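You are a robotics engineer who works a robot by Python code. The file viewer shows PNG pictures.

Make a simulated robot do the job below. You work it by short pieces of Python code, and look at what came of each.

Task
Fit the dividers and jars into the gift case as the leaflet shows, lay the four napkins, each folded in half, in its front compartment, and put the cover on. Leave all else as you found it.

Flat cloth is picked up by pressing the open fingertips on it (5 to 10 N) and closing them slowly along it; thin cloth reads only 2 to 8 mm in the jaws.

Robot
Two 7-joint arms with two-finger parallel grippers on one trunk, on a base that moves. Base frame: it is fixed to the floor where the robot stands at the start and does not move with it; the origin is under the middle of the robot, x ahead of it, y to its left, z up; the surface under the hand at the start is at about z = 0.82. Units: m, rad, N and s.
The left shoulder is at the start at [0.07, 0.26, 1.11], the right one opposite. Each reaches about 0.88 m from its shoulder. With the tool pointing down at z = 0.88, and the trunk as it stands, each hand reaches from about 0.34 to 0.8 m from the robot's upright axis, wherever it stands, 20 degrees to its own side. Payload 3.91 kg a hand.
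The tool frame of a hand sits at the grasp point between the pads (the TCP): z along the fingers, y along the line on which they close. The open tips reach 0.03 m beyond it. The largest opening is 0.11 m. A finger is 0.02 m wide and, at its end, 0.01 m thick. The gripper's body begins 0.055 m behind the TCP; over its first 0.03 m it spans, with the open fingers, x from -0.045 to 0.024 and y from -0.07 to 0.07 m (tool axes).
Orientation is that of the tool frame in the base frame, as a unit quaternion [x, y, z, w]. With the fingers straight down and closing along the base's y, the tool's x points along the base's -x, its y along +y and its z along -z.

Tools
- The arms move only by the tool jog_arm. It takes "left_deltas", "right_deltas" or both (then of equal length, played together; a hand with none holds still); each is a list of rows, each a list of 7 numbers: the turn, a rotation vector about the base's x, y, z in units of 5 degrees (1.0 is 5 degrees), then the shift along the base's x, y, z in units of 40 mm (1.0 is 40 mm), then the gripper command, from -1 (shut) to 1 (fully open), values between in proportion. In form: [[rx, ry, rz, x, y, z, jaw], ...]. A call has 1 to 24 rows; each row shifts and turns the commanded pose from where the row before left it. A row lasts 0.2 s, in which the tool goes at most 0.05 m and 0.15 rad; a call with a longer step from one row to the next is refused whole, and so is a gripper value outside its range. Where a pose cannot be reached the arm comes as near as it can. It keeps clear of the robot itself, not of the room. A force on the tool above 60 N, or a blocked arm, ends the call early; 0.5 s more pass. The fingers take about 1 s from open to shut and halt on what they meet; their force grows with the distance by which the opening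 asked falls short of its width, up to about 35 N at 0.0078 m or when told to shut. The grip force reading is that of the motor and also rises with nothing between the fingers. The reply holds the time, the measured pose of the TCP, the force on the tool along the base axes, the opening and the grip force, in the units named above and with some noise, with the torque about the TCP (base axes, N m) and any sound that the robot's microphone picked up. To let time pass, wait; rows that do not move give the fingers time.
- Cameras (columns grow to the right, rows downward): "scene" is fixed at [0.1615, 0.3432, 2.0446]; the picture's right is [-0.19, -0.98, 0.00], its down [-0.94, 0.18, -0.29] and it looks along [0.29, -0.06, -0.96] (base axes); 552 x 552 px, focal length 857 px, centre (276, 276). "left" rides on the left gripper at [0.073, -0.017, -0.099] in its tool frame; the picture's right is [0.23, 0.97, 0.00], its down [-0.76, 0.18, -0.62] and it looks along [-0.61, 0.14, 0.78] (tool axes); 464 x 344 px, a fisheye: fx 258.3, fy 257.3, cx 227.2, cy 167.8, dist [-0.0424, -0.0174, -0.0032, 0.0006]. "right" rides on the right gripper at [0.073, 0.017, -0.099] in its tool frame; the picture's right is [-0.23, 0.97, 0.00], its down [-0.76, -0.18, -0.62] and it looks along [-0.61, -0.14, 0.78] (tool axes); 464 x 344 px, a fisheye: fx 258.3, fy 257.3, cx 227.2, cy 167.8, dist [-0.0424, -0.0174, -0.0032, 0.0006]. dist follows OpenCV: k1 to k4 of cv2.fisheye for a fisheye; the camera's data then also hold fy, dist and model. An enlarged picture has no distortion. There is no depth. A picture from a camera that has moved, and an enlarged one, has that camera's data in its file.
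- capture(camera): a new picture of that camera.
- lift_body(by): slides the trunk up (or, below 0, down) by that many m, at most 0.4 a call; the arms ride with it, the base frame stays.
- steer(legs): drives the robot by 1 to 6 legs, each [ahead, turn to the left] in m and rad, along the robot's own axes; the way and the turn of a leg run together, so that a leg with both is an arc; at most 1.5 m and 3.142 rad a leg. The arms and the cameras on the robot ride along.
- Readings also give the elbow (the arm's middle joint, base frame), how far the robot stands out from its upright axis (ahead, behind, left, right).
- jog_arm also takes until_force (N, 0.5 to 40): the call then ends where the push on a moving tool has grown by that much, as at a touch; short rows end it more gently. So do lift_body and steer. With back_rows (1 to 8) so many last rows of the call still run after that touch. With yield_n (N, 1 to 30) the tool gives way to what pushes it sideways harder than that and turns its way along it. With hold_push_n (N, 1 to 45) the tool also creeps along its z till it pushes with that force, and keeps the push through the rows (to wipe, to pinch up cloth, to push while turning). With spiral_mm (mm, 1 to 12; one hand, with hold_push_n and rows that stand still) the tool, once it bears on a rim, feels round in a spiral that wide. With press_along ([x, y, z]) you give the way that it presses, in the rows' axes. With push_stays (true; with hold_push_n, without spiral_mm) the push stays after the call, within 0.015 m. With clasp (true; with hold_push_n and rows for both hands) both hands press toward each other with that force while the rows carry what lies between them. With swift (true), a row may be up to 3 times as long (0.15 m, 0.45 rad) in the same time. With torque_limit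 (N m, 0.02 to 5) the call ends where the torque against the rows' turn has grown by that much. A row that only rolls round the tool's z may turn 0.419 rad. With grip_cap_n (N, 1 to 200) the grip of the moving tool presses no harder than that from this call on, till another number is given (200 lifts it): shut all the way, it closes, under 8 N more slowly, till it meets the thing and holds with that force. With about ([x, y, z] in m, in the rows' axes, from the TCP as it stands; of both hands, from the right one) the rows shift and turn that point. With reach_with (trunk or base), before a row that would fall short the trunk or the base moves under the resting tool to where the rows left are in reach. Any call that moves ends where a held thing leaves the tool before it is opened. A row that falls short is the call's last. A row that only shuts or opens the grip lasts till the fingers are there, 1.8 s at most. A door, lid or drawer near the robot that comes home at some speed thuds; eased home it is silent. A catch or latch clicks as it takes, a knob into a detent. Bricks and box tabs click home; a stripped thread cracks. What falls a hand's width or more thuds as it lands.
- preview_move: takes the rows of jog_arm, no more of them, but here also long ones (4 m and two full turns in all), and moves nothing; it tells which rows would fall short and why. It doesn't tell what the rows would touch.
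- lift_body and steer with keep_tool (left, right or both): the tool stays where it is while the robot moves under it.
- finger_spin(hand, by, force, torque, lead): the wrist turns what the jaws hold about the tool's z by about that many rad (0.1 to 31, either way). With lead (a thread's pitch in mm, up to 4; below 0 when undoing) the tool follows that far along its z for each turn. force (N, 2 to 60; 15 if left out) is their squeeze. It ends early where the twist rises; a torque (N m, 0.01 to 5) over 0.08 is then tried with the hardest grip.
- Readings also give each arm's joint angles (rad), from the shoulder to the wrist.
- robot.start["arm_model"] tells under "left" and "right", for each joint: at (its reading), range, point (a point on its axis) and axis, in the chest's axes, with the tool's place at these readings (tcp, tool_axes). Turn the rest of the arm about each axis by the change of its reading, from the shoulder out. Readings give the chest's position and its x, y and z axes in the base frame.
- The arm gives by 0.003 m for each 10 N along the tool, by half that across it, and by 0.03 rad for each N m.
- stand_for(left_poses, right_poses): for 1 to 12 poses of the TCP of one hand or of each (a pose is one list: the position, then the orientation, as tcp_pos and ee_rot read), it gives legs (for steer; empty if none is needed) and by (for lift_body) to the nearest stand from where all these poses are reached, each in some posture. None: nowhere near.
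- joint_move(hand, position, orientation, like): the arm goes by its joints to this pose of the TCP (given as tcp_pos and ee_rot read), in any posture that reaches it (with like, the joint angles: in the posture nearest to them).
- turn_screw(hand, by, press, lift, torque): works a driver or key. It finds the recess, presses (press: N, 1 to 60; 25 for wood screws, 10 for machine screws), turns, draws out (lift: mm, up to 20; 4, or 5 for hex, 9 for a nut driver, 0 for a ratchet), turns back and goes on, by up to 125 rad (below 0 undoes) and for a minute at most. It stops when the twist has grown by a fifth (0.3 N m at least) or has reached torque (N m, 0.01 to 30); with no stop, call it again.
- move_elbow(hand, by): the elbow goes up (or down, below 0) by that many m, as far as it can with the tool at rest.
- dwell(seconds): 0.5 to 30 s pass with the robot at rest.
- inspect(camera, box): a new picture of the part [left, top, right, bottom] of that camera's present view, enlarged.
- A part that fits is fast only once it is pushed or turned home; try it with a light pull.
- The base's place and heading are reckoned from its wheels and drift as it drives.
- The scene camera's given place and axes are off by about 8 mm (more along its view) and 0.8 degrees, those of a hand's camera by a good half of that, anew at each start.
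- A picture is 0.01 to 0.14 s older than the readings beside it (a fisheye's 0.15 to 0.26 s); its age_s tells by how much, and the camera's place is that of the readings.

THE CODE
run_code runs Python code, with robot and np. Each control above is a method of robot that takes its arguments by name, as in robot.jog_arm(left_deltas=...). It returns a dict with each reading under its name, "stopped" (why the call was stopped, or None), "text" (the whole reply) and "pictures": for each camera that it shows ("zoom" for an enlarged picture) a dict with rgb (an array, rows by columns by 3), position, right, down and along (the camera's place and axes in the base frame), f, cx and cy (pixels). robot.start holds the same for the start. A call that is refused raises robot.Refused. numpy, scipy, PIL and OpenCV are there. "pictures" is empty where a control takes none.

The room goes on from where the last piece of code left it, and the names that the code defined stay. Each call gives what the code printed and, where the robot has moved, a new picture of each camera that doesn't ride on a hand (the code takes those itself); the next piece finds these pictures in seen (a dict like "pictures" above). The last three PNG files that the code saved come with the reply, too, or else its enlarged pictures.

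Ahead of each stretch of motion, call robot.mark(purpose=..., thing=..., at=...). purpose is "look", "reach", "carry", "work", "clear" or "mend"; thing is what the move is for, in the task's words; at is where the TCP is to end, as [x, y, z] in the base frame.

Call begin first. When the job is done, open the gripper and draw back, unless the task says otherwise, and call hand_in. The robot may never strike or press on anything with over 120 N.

Request:
begin()

```text
The code runs in /workdir/runs/start0.
time: 0.0
left_tcp_pos: [0.422, 0.482, 1.0749]
left_ee_rot: [0.001, 1.0, 0.0, 0.0]
left_force: [0.0, 0.0, 0.0]
left_wrist_torque: [0.0, 0.0, 0.0]
left_grip_width: 0.1099
left_gripper_force: 0.1
left_joint angles: [-0.257, 2.41, 0.218, 1.885, -1.127, 0.709, 2.258]
left_elbow: [0.172, 0.508, 1.379]
right_tcp_pos: [0.3137, 0.0457, 1.0755]
right_ee_rot: [0.0, 1.0, 0.0, 0.0]
right_force: [0.0, 0.0, 0.0]
right_wrist_torque: [0.0, 0.0, 0.0]
right_grip_width: 0.1099
right_gripper_force: 0.1
right_joint angles: [2.311, -0.072, -1.487, 1.976, -1.243, 0.674, -2.515]
right_elbow: [0.345, -0.203, 1.365]
trunk travel left (down, up): [-0.62, 0.32]
robot x, y, heading: [-0.0005, -0.0016, -0.002]
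stands out: [0.48, 0.28, 0.59, 0.32]
chest position: [0.0002, 0.0002, 1.1103]
chest axes: [[1.0, 0.0, -0.0001], [0.0, 1.0, -0.0002], [0.0001, 0.0002, 1.0]]
at 0 s; pictures: scene
```

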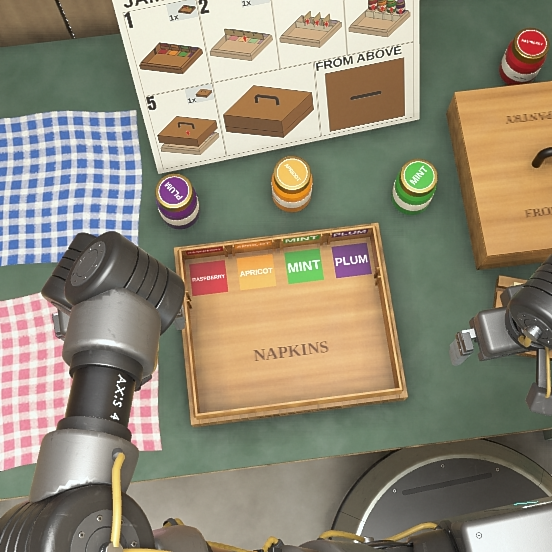

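```python
import os, json
from PIL import Image
print(robot.start.keys())
print({k:v for k,v in robot.start.items() if k not in ('pictures','text')})
def save(p,name,scale=1):
    im=Image.fromarray(np.asarray(p['rgb']).astype(np.uint8))
    if scale!=1: im=im.resize((int(im.width*scale),int(im.height*scale)),Image.LANCZOS)
    im.save(name)
r=robot.capture(camera='left'); L0=r['pictures']['left']; save(L0,'l.png',2)
r=robot.capture(camera='right'); R0=r['pictures']['right']; save(R0,'r.png',2)
r=robot.inspect(camera='scene',box=[110,0,430,180]); Z=r['pictures']['zoom']; save(Z,'z.png')
print({k:v for k,v in Z.items() if k!='rgb'}, Z['rgb'].shape)
print({k:v for k,v in L0.items() if k!='rgb'})
```

```text
dict_keys(['stopped', 'text', 'time', 'left_tcp_pos', 'left_ee_rot', 'left_force', 'left_wrist_torque', 'left_grip_width', 'left_gripper_force', 'left_joint angles', 'left_elbow', 'right_tcp_pos', 'right_ee_rot', 'right_force', 'right_wrist_torque', 'right_grip_width', 'right_gripper_force', 'right_joint angles', 'right_elbow', 'trunk travel left (down, up)', 'robot x, y, heading', 'stands out', 'chest position', 'chest axes', 'pictures', 'arm_model'])
{'stopped': None, 'time': 0.0, 'left_tcp_pos': [0.422, 0.482, 1.0749], 'left_ee_rot': [0.001, 1.0, 0.0, 0.0], 'left_force': [0.0, 0.0, 0.0], 'left_wrist_torque': [0.0, 0.0, 0.0], 'left_grip_width': 0.1099, 'left_gripper_force': 0.1, 'left_joint angles': [-0.257, 2.41, 0.218, 1.885, -1.127, 0.709, 2.258], 'left_elbow': [0.172, 0.508, 1.379], 'right_tcp_pos': [0.3137, 0.0457, 1.0755], 'right_ee_rot': [0.0, 1.0, 0.0, 0.0], 'right_force': [0.0, 0.0, 0.0], 'right_wrist_torque': [0.0, 0.0, 0.0], 'right_grip_width': 0.1099, 'right_gripper_force': 0.1, 'right_joint angles': [2.311, -0.072, -1.487, 1.976, -1.243, 0.674, -2.515],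 'right_elbow': [0.345, -0.203, 1.365], 'trunk travel left (down, up)': [-0.62, 0.32], 'robot x, y, heading': [-0.0005, -0.0016, -0.002], 'stands out': [0.48, 0.28, 0.59, 0.32], 'chest position': [0.0002, 0.0002, 1.1103], 'chest axes': [[1.0, 0.0, -0.0001], [0.0, 1.0, -0.0002], [0.0001, 0.0002, 1.0]], 'arm_model': {'left': {'at': [-0.25656, 2.41013, 0.21729, 1.88513, -1.12783, 0.70878, 2.25898], 'range': [[-1.15192, 2.96706], [-0.40143, 2.56563], [-2.56563, 2.56563], [0.03491, 2.51327], [-1.46608, 1.46608], [-2.00713, 2.00713], [-3.00197, 3.00197]], 'point': [[0.0699, 0.1875, 0.0001], [0.0699, 0.2599, 0.0001], [0.0913, 0.3357, 0.0819], [0.1717, 0.5076, 0.2692], [0.3897, 0.4424, 0.2139], [0.4218, 0.4814, 0.155], [0.4218, 0.4814, 0.1]], 'axis': [[0.0, -1.0, -0.0002], [0.9673, 0.0001, -0.2536], [-0.1888, -0.6678, -0.72], [0.0432, 0.7269, -0.6854], [-0.4828, -0.5854, -0.6513], [-0.7717, 0.636, 0.0004], [0.0001, -0.0006, 1.0]], 'slides': [False, False, False, False, False, False, False], 'tcp': [0.4217, 0.4815, -0.035], 'tool_axes': [[-1.0, 0.0011, 0.0001], [0.0011, 1.0, 0.0006], [-0.0001, 0.0006, -1.0]]}, 'right': {'at': [2.31047, -0.07069, -1.48615, 1.97641, -1.2425, 0.6737, -2.51572], 'range': [[-1.15192, 2.96706], [-0.40143, 2.56563], [-2.56563, 2.56563], [0.03491, 2.51327], [-1.46608, 1.46608], [-2.00713, 2.00713], [-3.00197, 3.00197]], 'point': [[0.0699, -0.1881, 0.0], [0.0699, -0.2604, 0.0], [0.1535, -0.2524, 0.0764], [0.3453, -0.2029, 0.255], [0.2742, 0.0167, 0.216], [0.3134, 0.0451, 0.1554], [0.3134, 0.0451, 0.1004]], 'axis': [[0.0, -1.0, -0.0002], [0.6741, 0.0002, -0.7386], [0.7368, 0.0705, 0.6725], [-0.6673, -0.0845, 0.74], [0.634, 0.457, 0.6239], [-0.5852, 0.8109, 0.0007], [-0.0003, 0.0006, -1.0]], 'slides': [False, False, False, False, False, False, False], 'tcp':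 [0.3134, 0.0452, -0.0346], 'tool_axes': [[-1.0, 0.0009, 0.0003], [0.0009, 1.0, 0.0006], [-0.0003, 0.0006, -1.0]]}}}
{'position': array([0.1615, 0.3432, 2.0446]), 'right': array([-0.1894, -0.9819,  0.    ]), 'down': array([-0.9389,  0.1811, -0.2926]), 'along': array([ 0.2873, -0.0554, -0.9562]), 'f': 1478.6, 'cx': 286.4, 'cy': 476.1, 'age_s': 0.103} (552, 552, 3)
{'position': array([0.3496, 0.4654, 1.1731]), 'right': array([-2.265e-01,  9.740e-01, -2.000e-04]), 'down': array([0.7617, 0.1774, 0.6232]), 'along': array([ 0.6071,  0.141 , -0.782 ]), 'f': 258.3, 'cx': 227.2, 'cy': 167.8, 'fy': 257.3, 'dist': array([-0.0424, -0.0174, -0.0032,  0.0006]), 'model': 'fisheye', 'age_s': 0.225}
at 0 s; pictures: l.png, r.png, z.png
```

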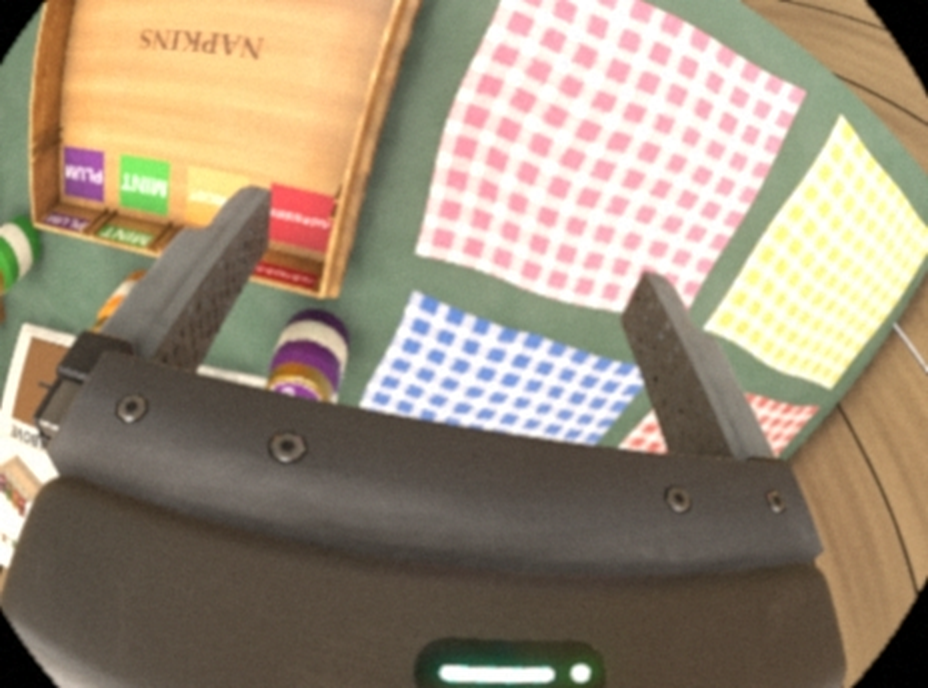

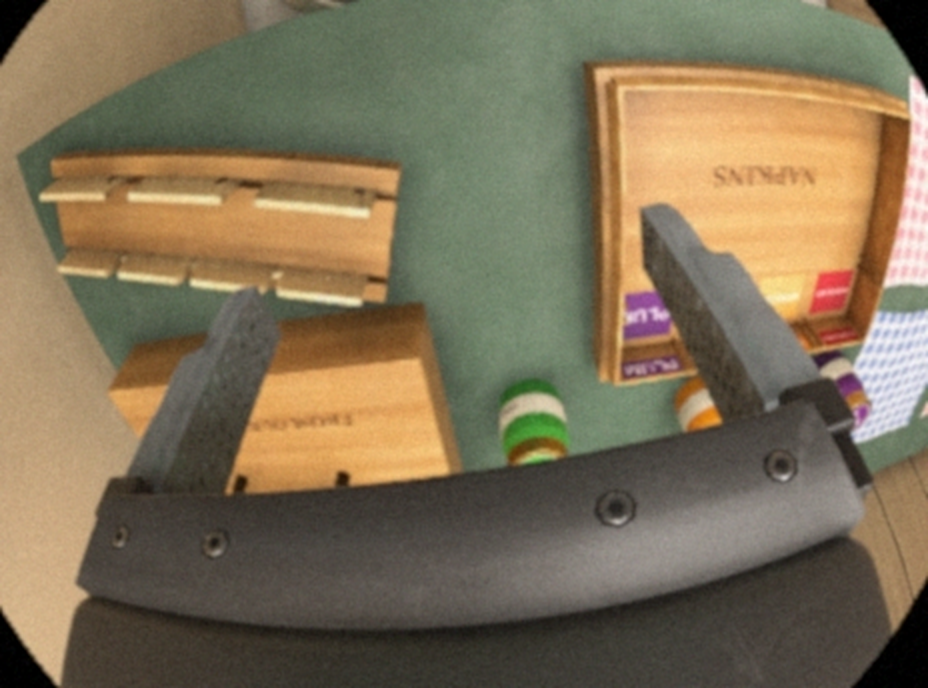

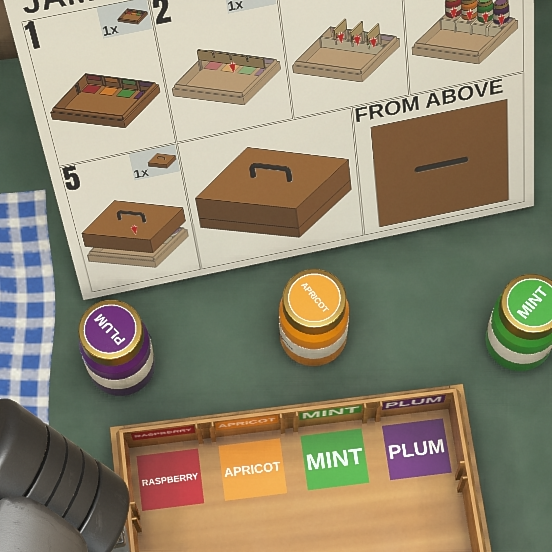

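```python
for n,b in (('a',[115,0,225,110]),('b',[200,0,310,110]),('c',[310,0,420,110])):
    r=robot.inspect(camera='scene',box=b); save(r['pictures']['zoom'],n+'.png',1.7)
```

```text
at 0 s; pictures: a.png, b.png, c.png
```

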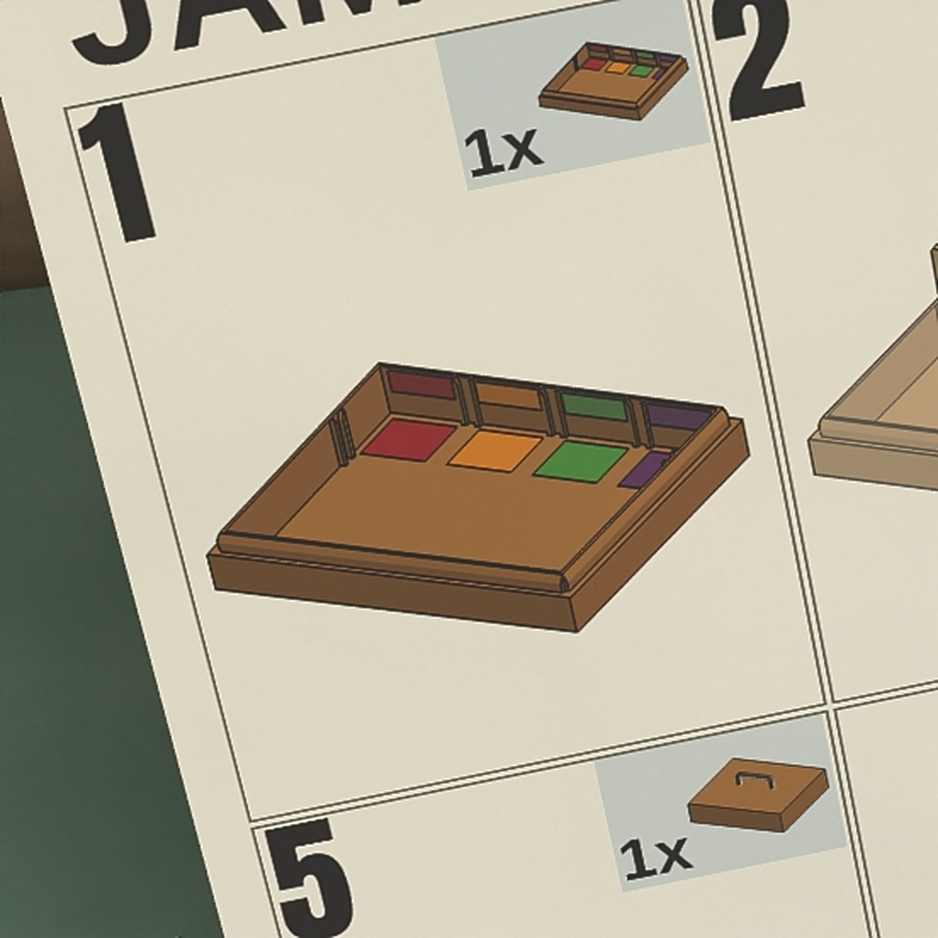

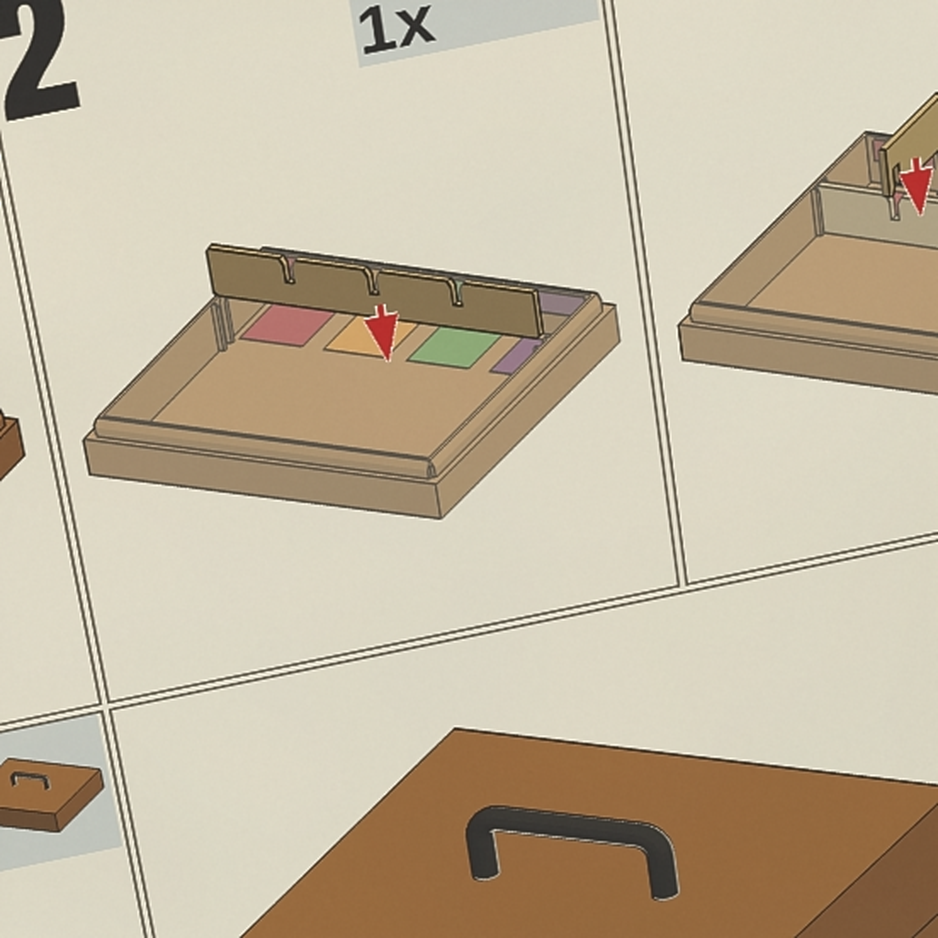

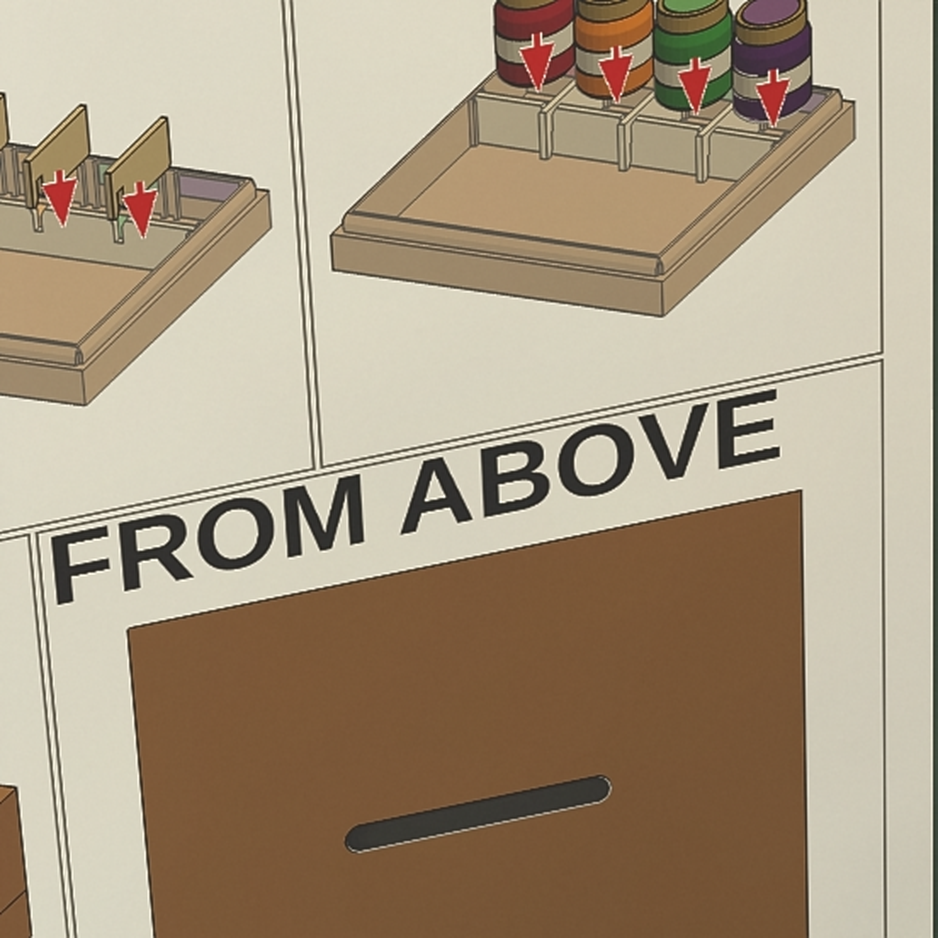

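```python
r=robot.inspect(camera='scene',box=[270,0,362,70]); save(r['pictures']['zoom'],'a.png',1.7)
r=robot.inspect(camera='right',box=[10,50,210,200]); ZR0=r['pictures']['zoom']; save(ZR0,'b.png',2)
print({k:v for k,v in ZR0.items() if k!='rgb'}, ZR0['rgb'].shape)
r=robot.inspect(camera='scene',box=[160,190,420,450]); ZC0=r['pictures']['zoom']; save(ZC0,'c.png',2)
print({k:v for k,v in ZC0.items() if k!='rgb'}, ZC0['rgb'].shape)
```

```text
{'position': array([0.24  , 0.0636, 1.1751]), 'right': array([ 2.275e-01,  9.738e-01, -2.000e-04]), 'down': array([ 0.7615, -0.1778,  0.6234]), 'along': array([ 0.6069, -0.142 , -0.782 ]), 'f': 335.5, 'cx': 486.2, 'cy': 333.7, 'age_s': 0.224} (464, 464, 3)
{'position': array([0.1615, 0.3432, 2.0446]), 'right': array([-0.1894, -0.9819,  0.    ]), 'down': array([-0.9389,  0.1811, -0.2926]), 'along': array([ 0.2873, -0.0554, -0.9562]), 'f': 1819.9, 'cx': 246.3, 'cy': 182.6, 'age_s': 0.103} (552, 552, 3)
at 0 s; pictures: a.png, b.png, c.png
```

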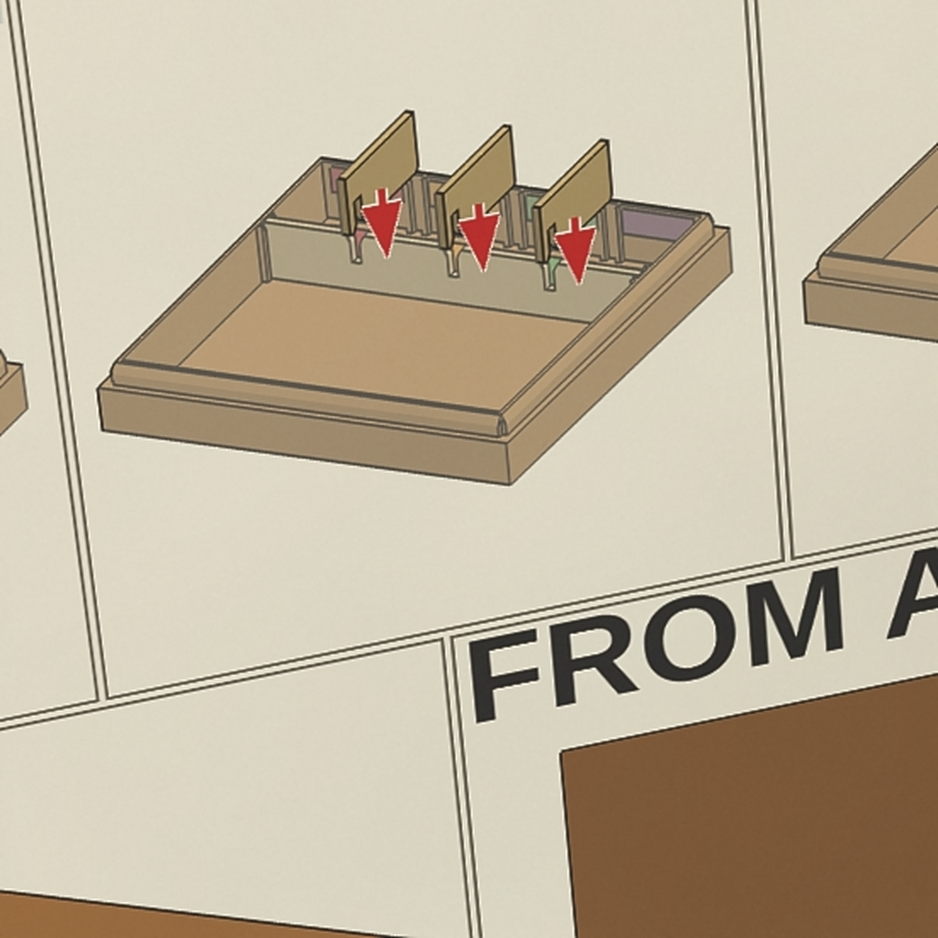

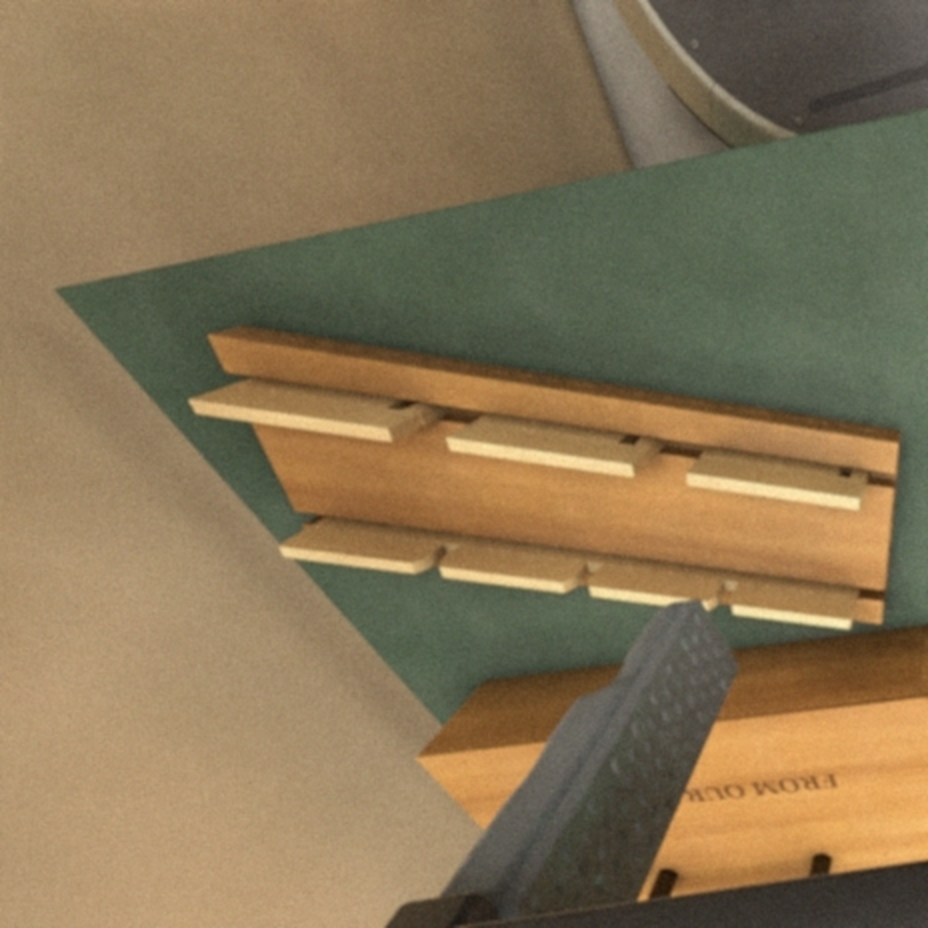

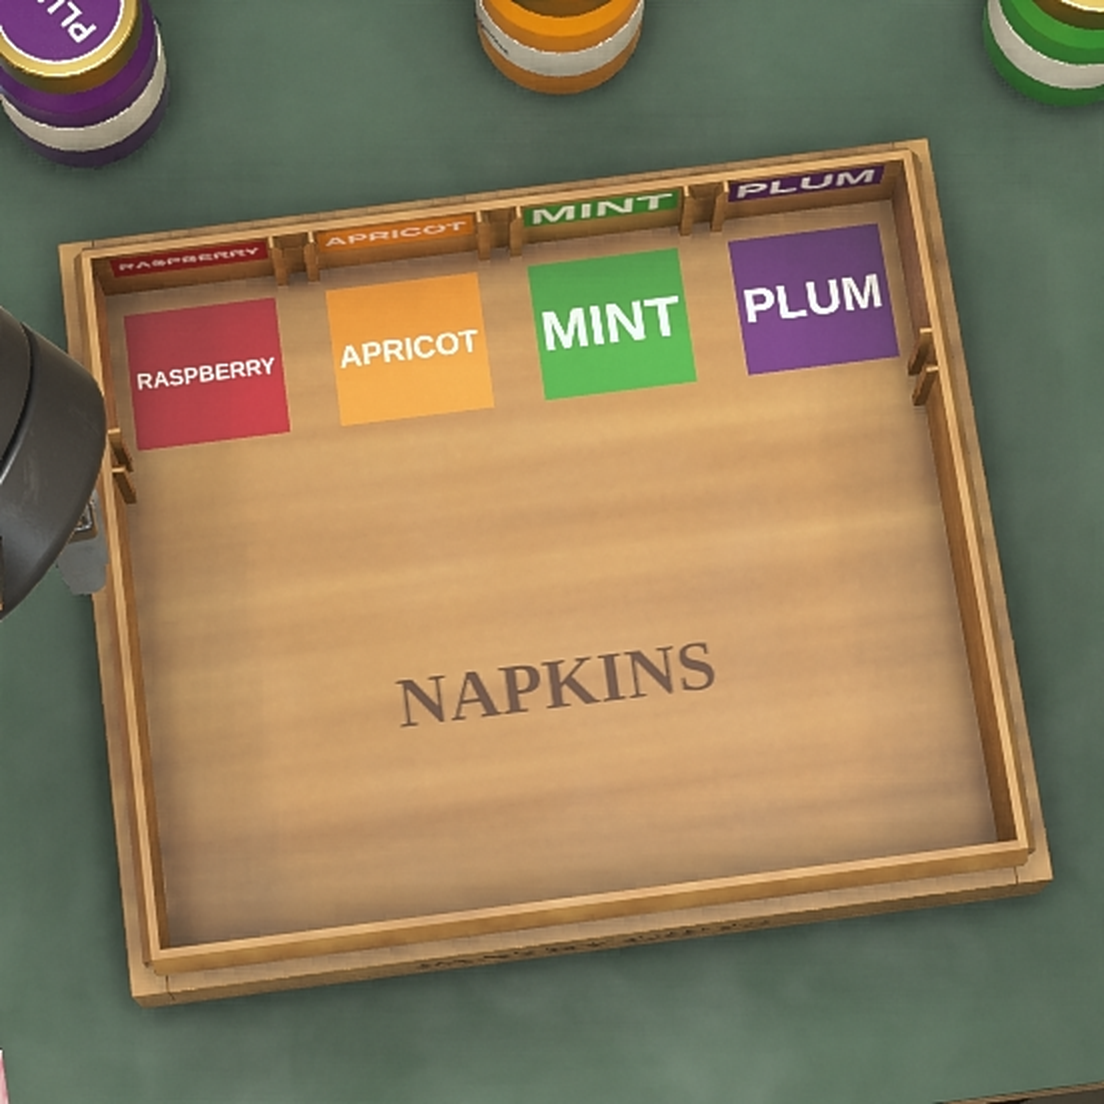

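```python
import cv2, pickle
from scipy.spatial.transform import Rotation as Rot
from scipy.optimize import least_squares
from PIL import ImageDraw
def camR(p): return np.array([p['right'],p['down'],p['along']],float)
def proj(p,P):
    P=np.asarray(P,float); c=(P-p['position'])@camR(p).T
    x=c[...,0]/c[...,2]; y=c[...,1]/c[...,2]
    if p.get('model')=='fisheye':
        rr=np.hypot(c[...,0],c[...,1]); th=np.arctan2(rr,c[...,2]); k=p['dist']
        td=th*(1+k[0]*th**2+k[1]*th**4+k[2]*th**6+k[3]*th**8)
        s=td/np.maximum(rr,1e-9)
        return np.stack([p['f']*c[...,0]*s+p['cx'],p['fy']*c[...,1]*s+p['cy']],-1)
    return np.stack([p['f']*x+p['cx'],p['f']*y+p['cy']],-1)
def ray(p,uv):
    u,v=uv
    if p.get('model')=='fisheye':
        x=(u-p['cx'])/p['f']; y=(v-p['cy'])/p['fy']; td=np.hypot(x,y); th=td; k=p['dist']
        for _ in range(30): th=td/(1+k[0]*th**2+k[1]*th**4+k[2]*th**6+k[3]*th**8)
        d=np.array([x/max(td,1e-9)*np.sin(th),y/max(td,1e-9)*np.sin(th),np.cos(th)])
    else: d=np.array([(u-p['cx'])/p['f'],(v-p['cy'])/p['f'],1.])
    d=d@camR(p); return d/np.linalg.norm(d)
def hit(p,uv,z):
    d=ray(p,uv); return p['position']+d*(z-p['position'][2])/d[2]
def tri(obs):
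    A=np.zeros((3,3));b=np.zeros(3)
    for p,uv in obs:
        d=ray(p,uv); M=np.eye(3)-np.outer(d,d); A+=M; b+=M@p['position']
    X=np.linalg.solve(A,b)
    return X,[float(np.linalg.norm(np.cross(X-p['position'],ray(p,uv)))) for p,uv in obs]
def ortho(p,z,xr,yr,res=0.001,name=None,grid=0.05):
    xs=np.arange(xr[1],xr[0],-res); ys=np.arange(yr[1],yr[0],-res)
    X,Y=np.meshgrid(xs,ys,indexing='ij'); P=np.stack([X,Y,np.full_like(X,z)],-1)
    uv=proj(p,P).astype(np.float32)
    im=cv2.remap(np.asarray(p['rgb']).astype(np.uint8),uv[...,0],uv[...,1],cv2.INTER_CUBIC)
    if name:
        I=Image.fromarray(im); d=ImageDraw.Draw(I,'RGBA')
        if grid:
            for x in np.arange(np.ceil(xr[0]/grid)*grid,xr[1],grid):
                r=(xr[1]-x)/res; d.line([(0,r),(I.width,r)],fill=(0,255,255,80)); d.text((2,r),'%.2f'%x,fill=(255,255,0,255))
            for y in np.arange(np.ceil(yr[0]/grid)*grid,yr[1],grid):
                c=(yr[1]-y)/res; d.line([(c,0),(c,I.height)],fill=(0,255,255,80)); d.text((c+2,2),'%.2f'%y,fill=(255,255,0,255))
        I.save(name)
    return im
S0=robot.start['pictures']['scene']
ortho(S0,0.82,(0.15,0.95),(-0.25,0.8),0.001,'a.png')
ortho(L0,0.82,(0.15,0.95),(0.05,1.3),0.001,'b.png')
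ortho(R0,0.82,(0.1,0.9),(-0.55,0.55),0.001,'c.png')
```

```text
at 0 s; pictures: a.png, b.png, c.png
```

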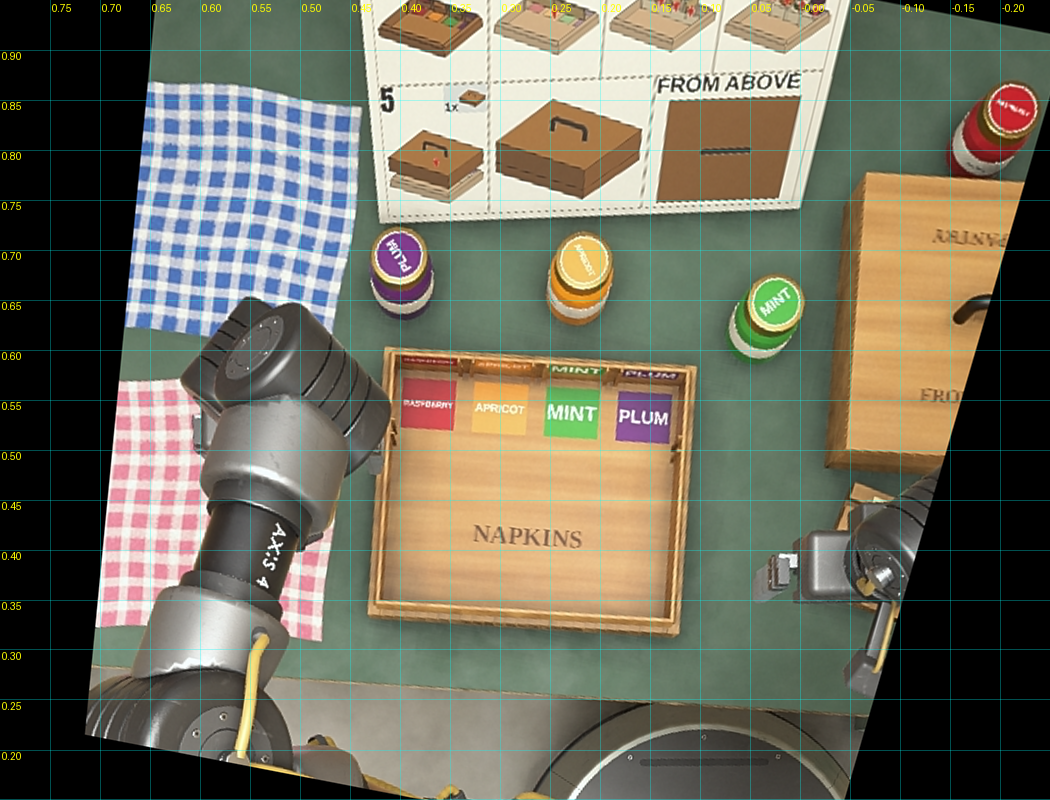

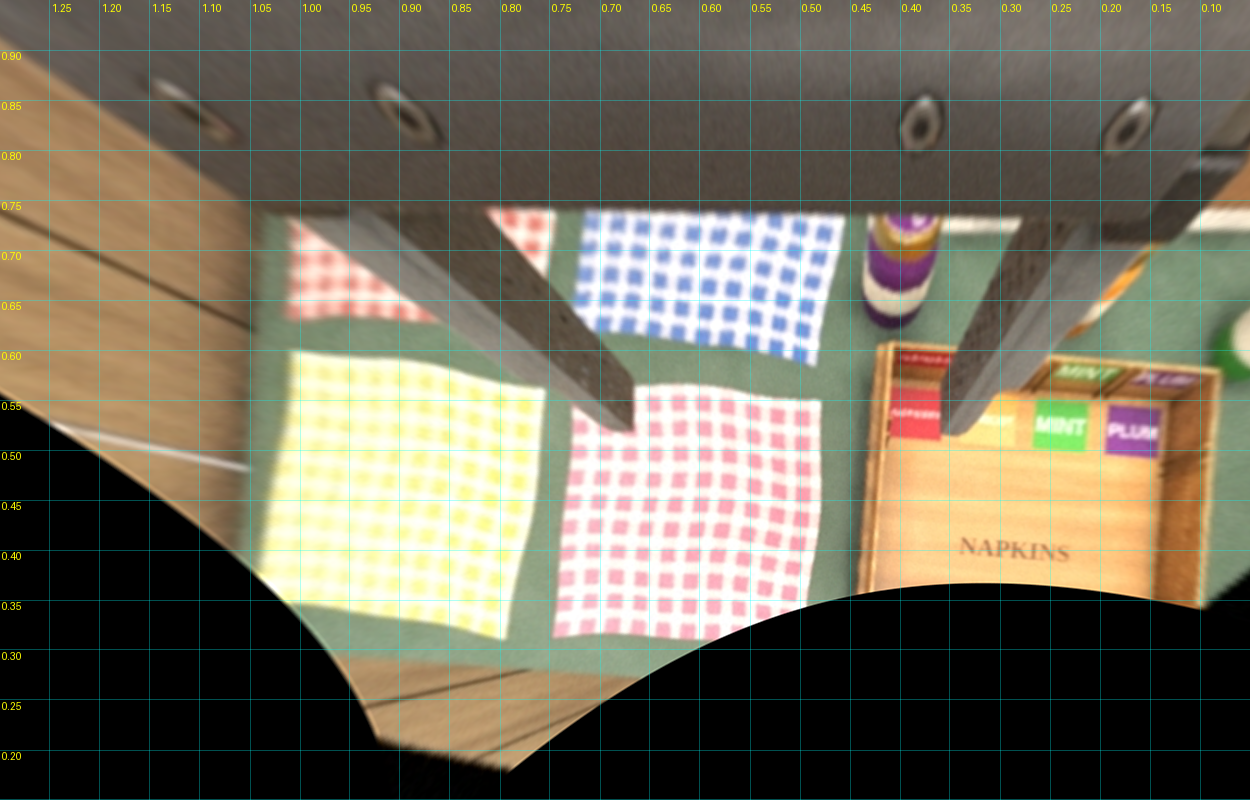

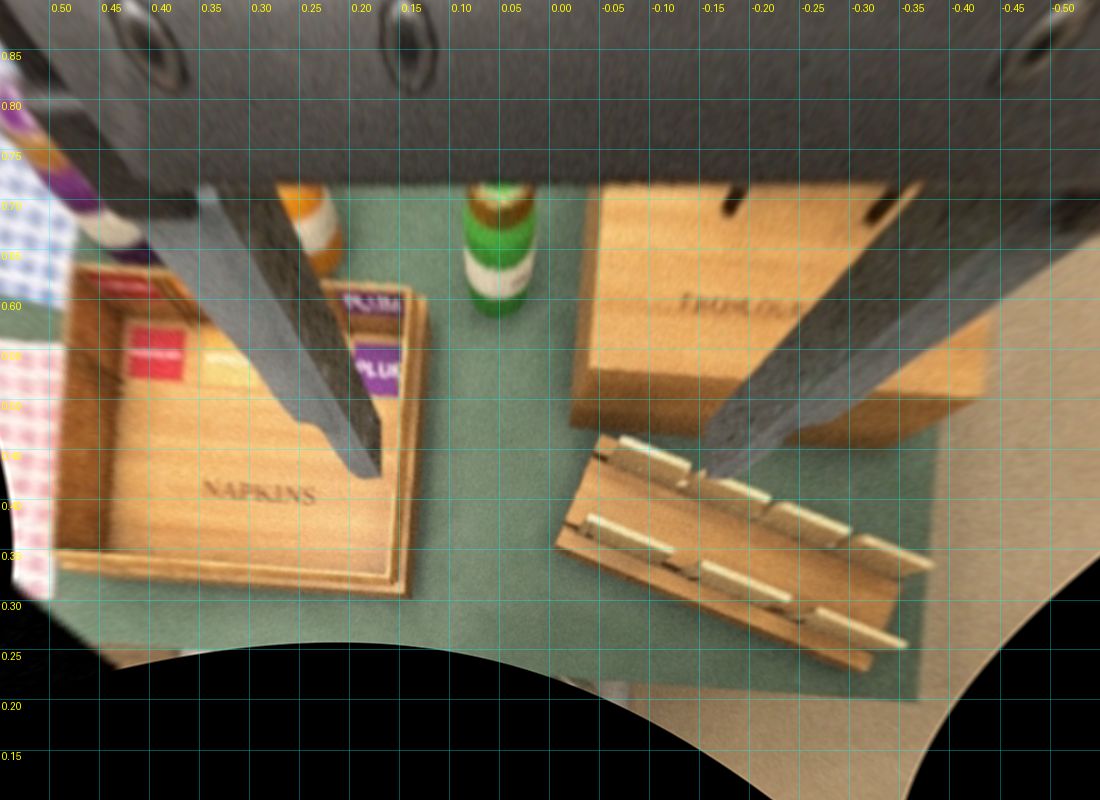

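```python
def zoom(cam,box,name=None,scale=2):
    p=robot.inspect(camera=cam,box=[float(b) for b in box])['pictures']['zoom']
    if name: save(p,name,scale)
    return p
def zat(cam,P,half,name=None,scale=2,base=None):
    b=base or robot.capture(camera=cam)['pictures'][cam]
    u,v=proj(b,P); H,W=b['rgb'].shape[:2]
    u=min(max(u,half),W-half); v=min(max(v,half),H-half)
    return zoom(cam,[int(round(u-half)),int(round(v-half)),int(round(u-half))+2*half,int(round(v-half))+2*half],name,scale)
SA=zoom('scene',[168,230,260,322],'a.png')
SB=zoom('scene',[305,212,397,304],'b.png')
SC=zoom('scene',[230,212,322,304],'c.png')
SD=zoom('scene',[175,345,267,437]); SE=zoom('scene',[325,325,417,417])
for p in (SA,SB,SC): print(p['f'],p['cx'],p['cy'])
```

```text
5143.1 648.0 276.0
5143.1 -174.0 384.0
5143.1 276.0 384.0
at 0 s; pictures: a.png, b.png, c.png
```

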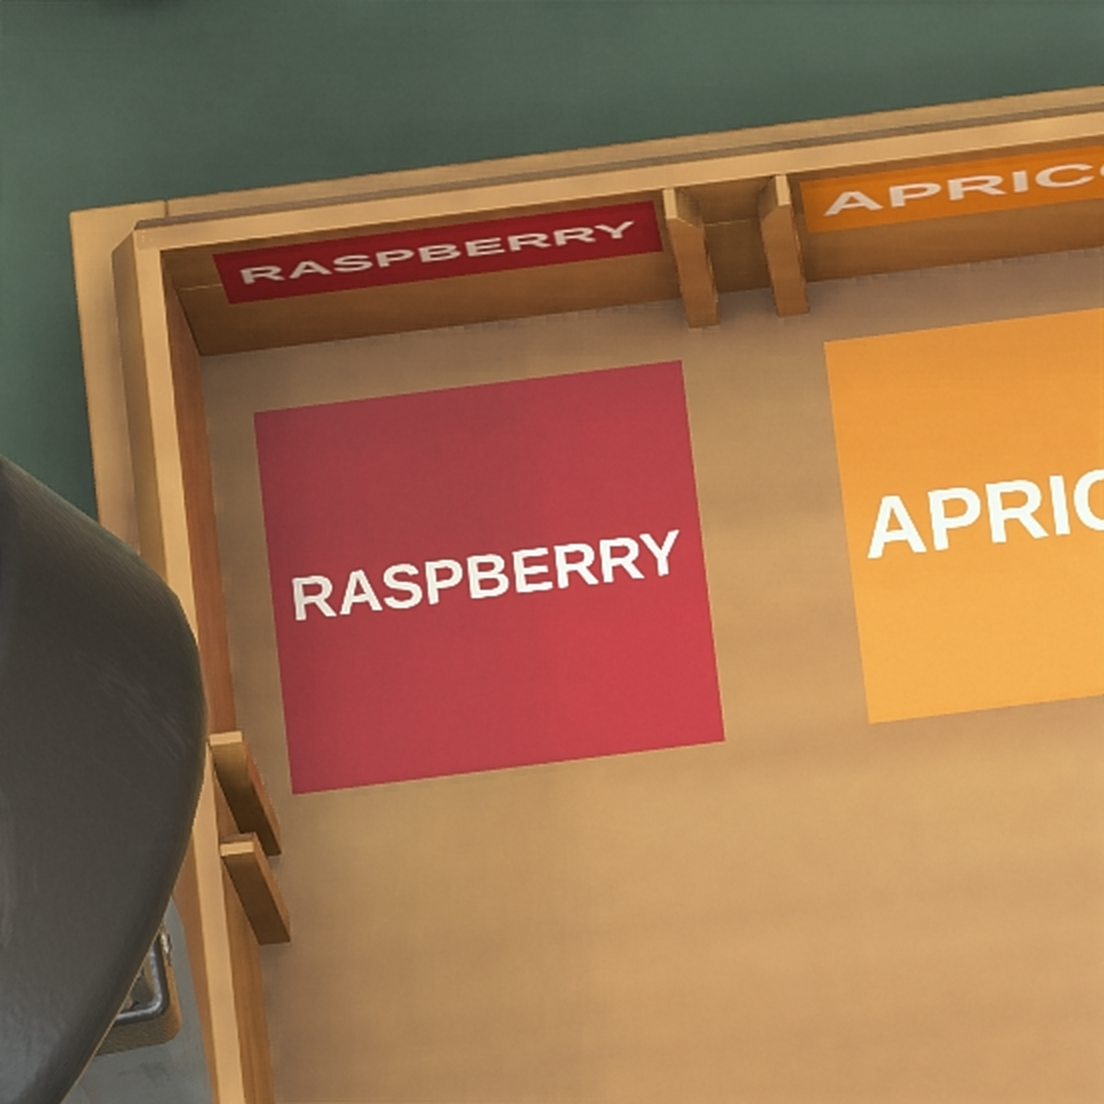

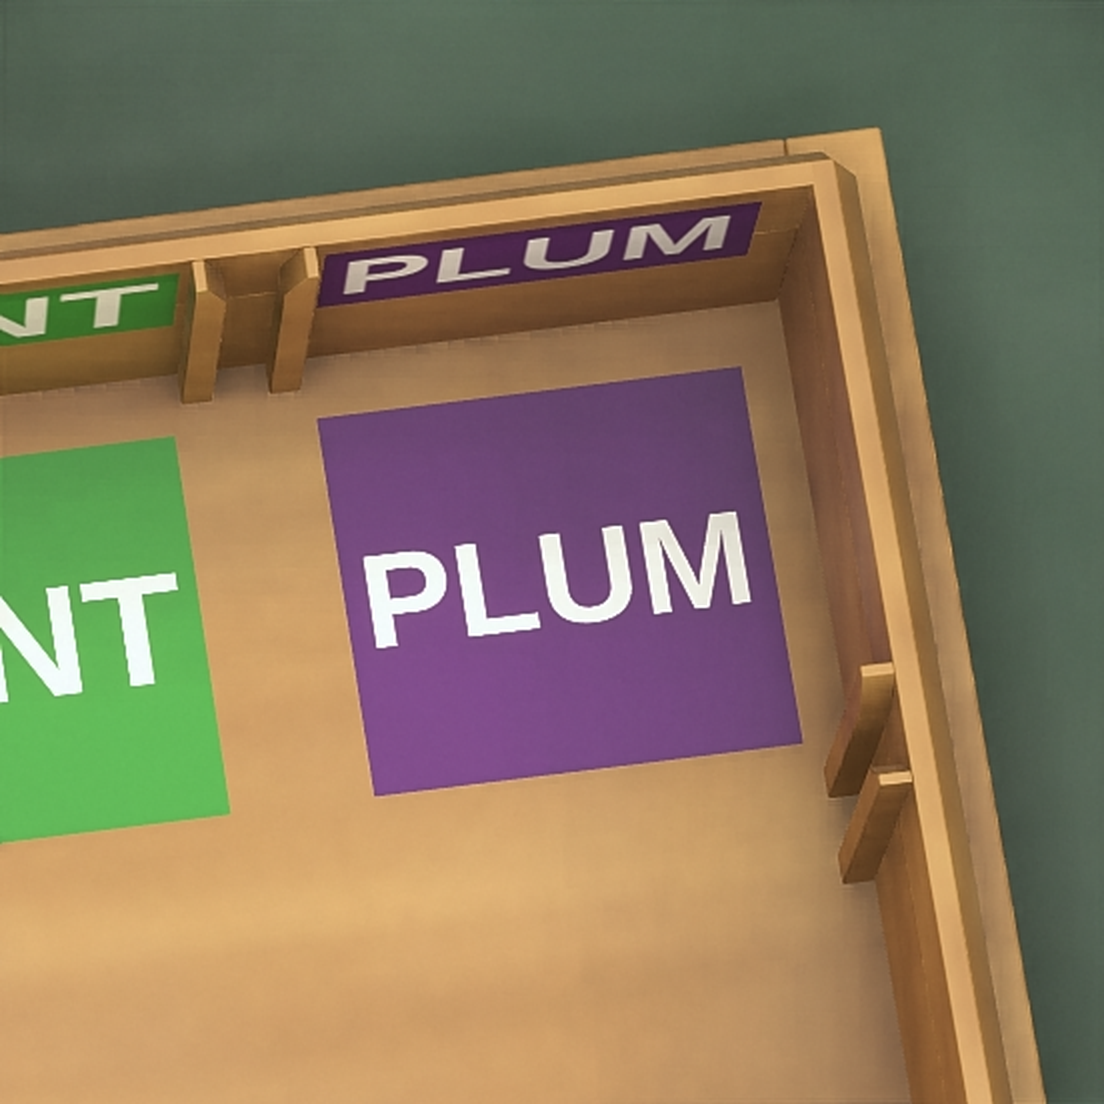

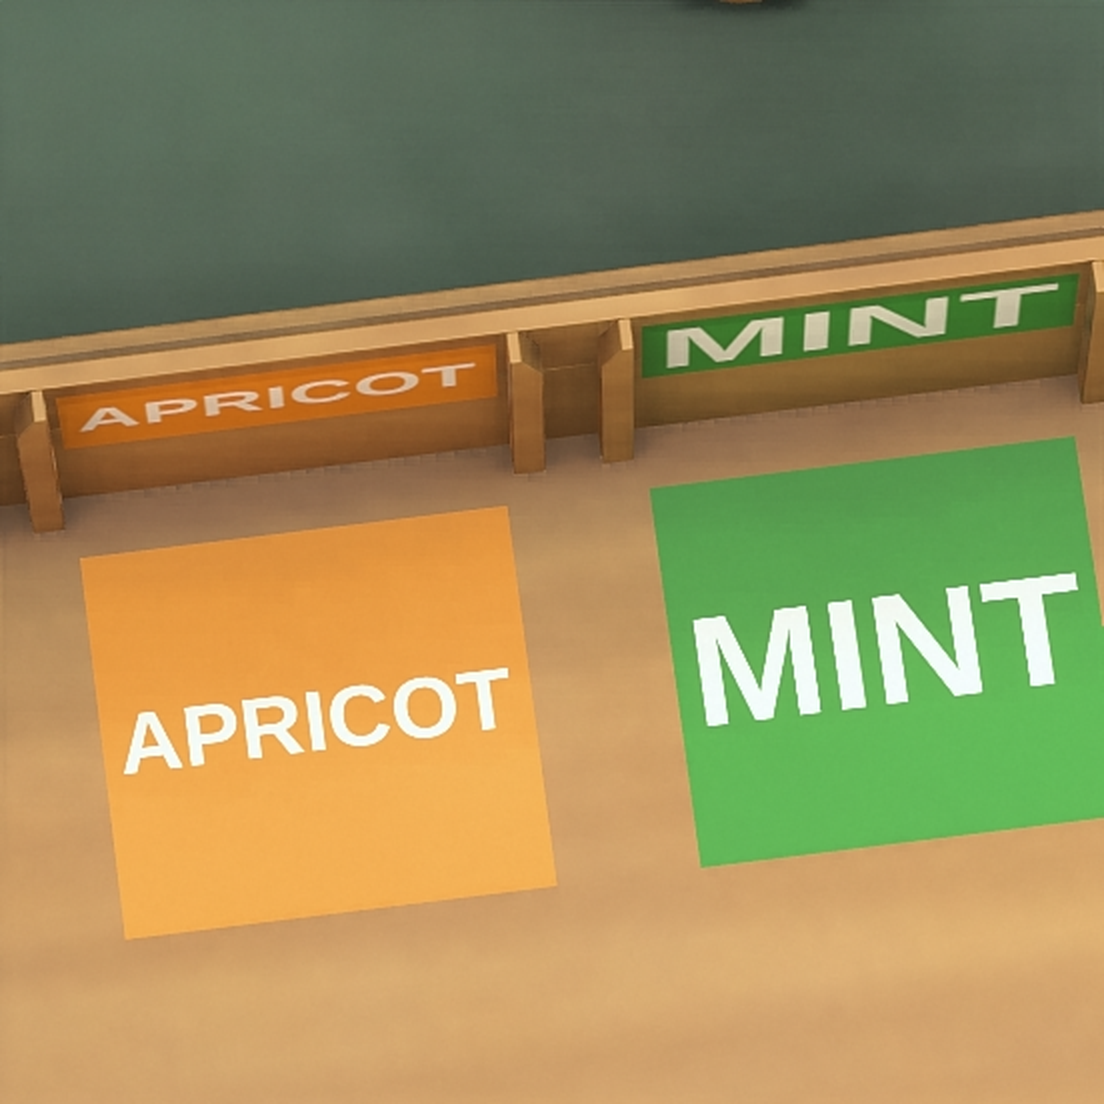

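```python
RA=zoom('right',[285,105,445,265]) 
RB=zoom('right',[285,20,365,100],'a.png')
RC=zoom('right',[290,130,370,210],'b.png')
RD=zoom('right',[370,115,450,195],'c.png')
for p in (RB,RC,RD): print(p['f'],p['cx'],p['cy'],p['position'],p['along'],p['rgb'].shape)
```

```text
928.9 -211.8 720.2 [0.24   0.0636 1.1751] [ 0.6069 -0.142  -0.782 ] (464, 464, 3)
1195.8 -297.9 219.7 [0.24   0.0636 1.1751] [ 0.6069 -0.142  -0.782 ] (464, 464, 3)
672.4 -423.5 284.3 [0.24   0.0636 1.1751] [ 0.6069 -0.142  -0.782 ] (464, 464, 3)
at 0 s; pictures: a.png, b.png, c.png
```

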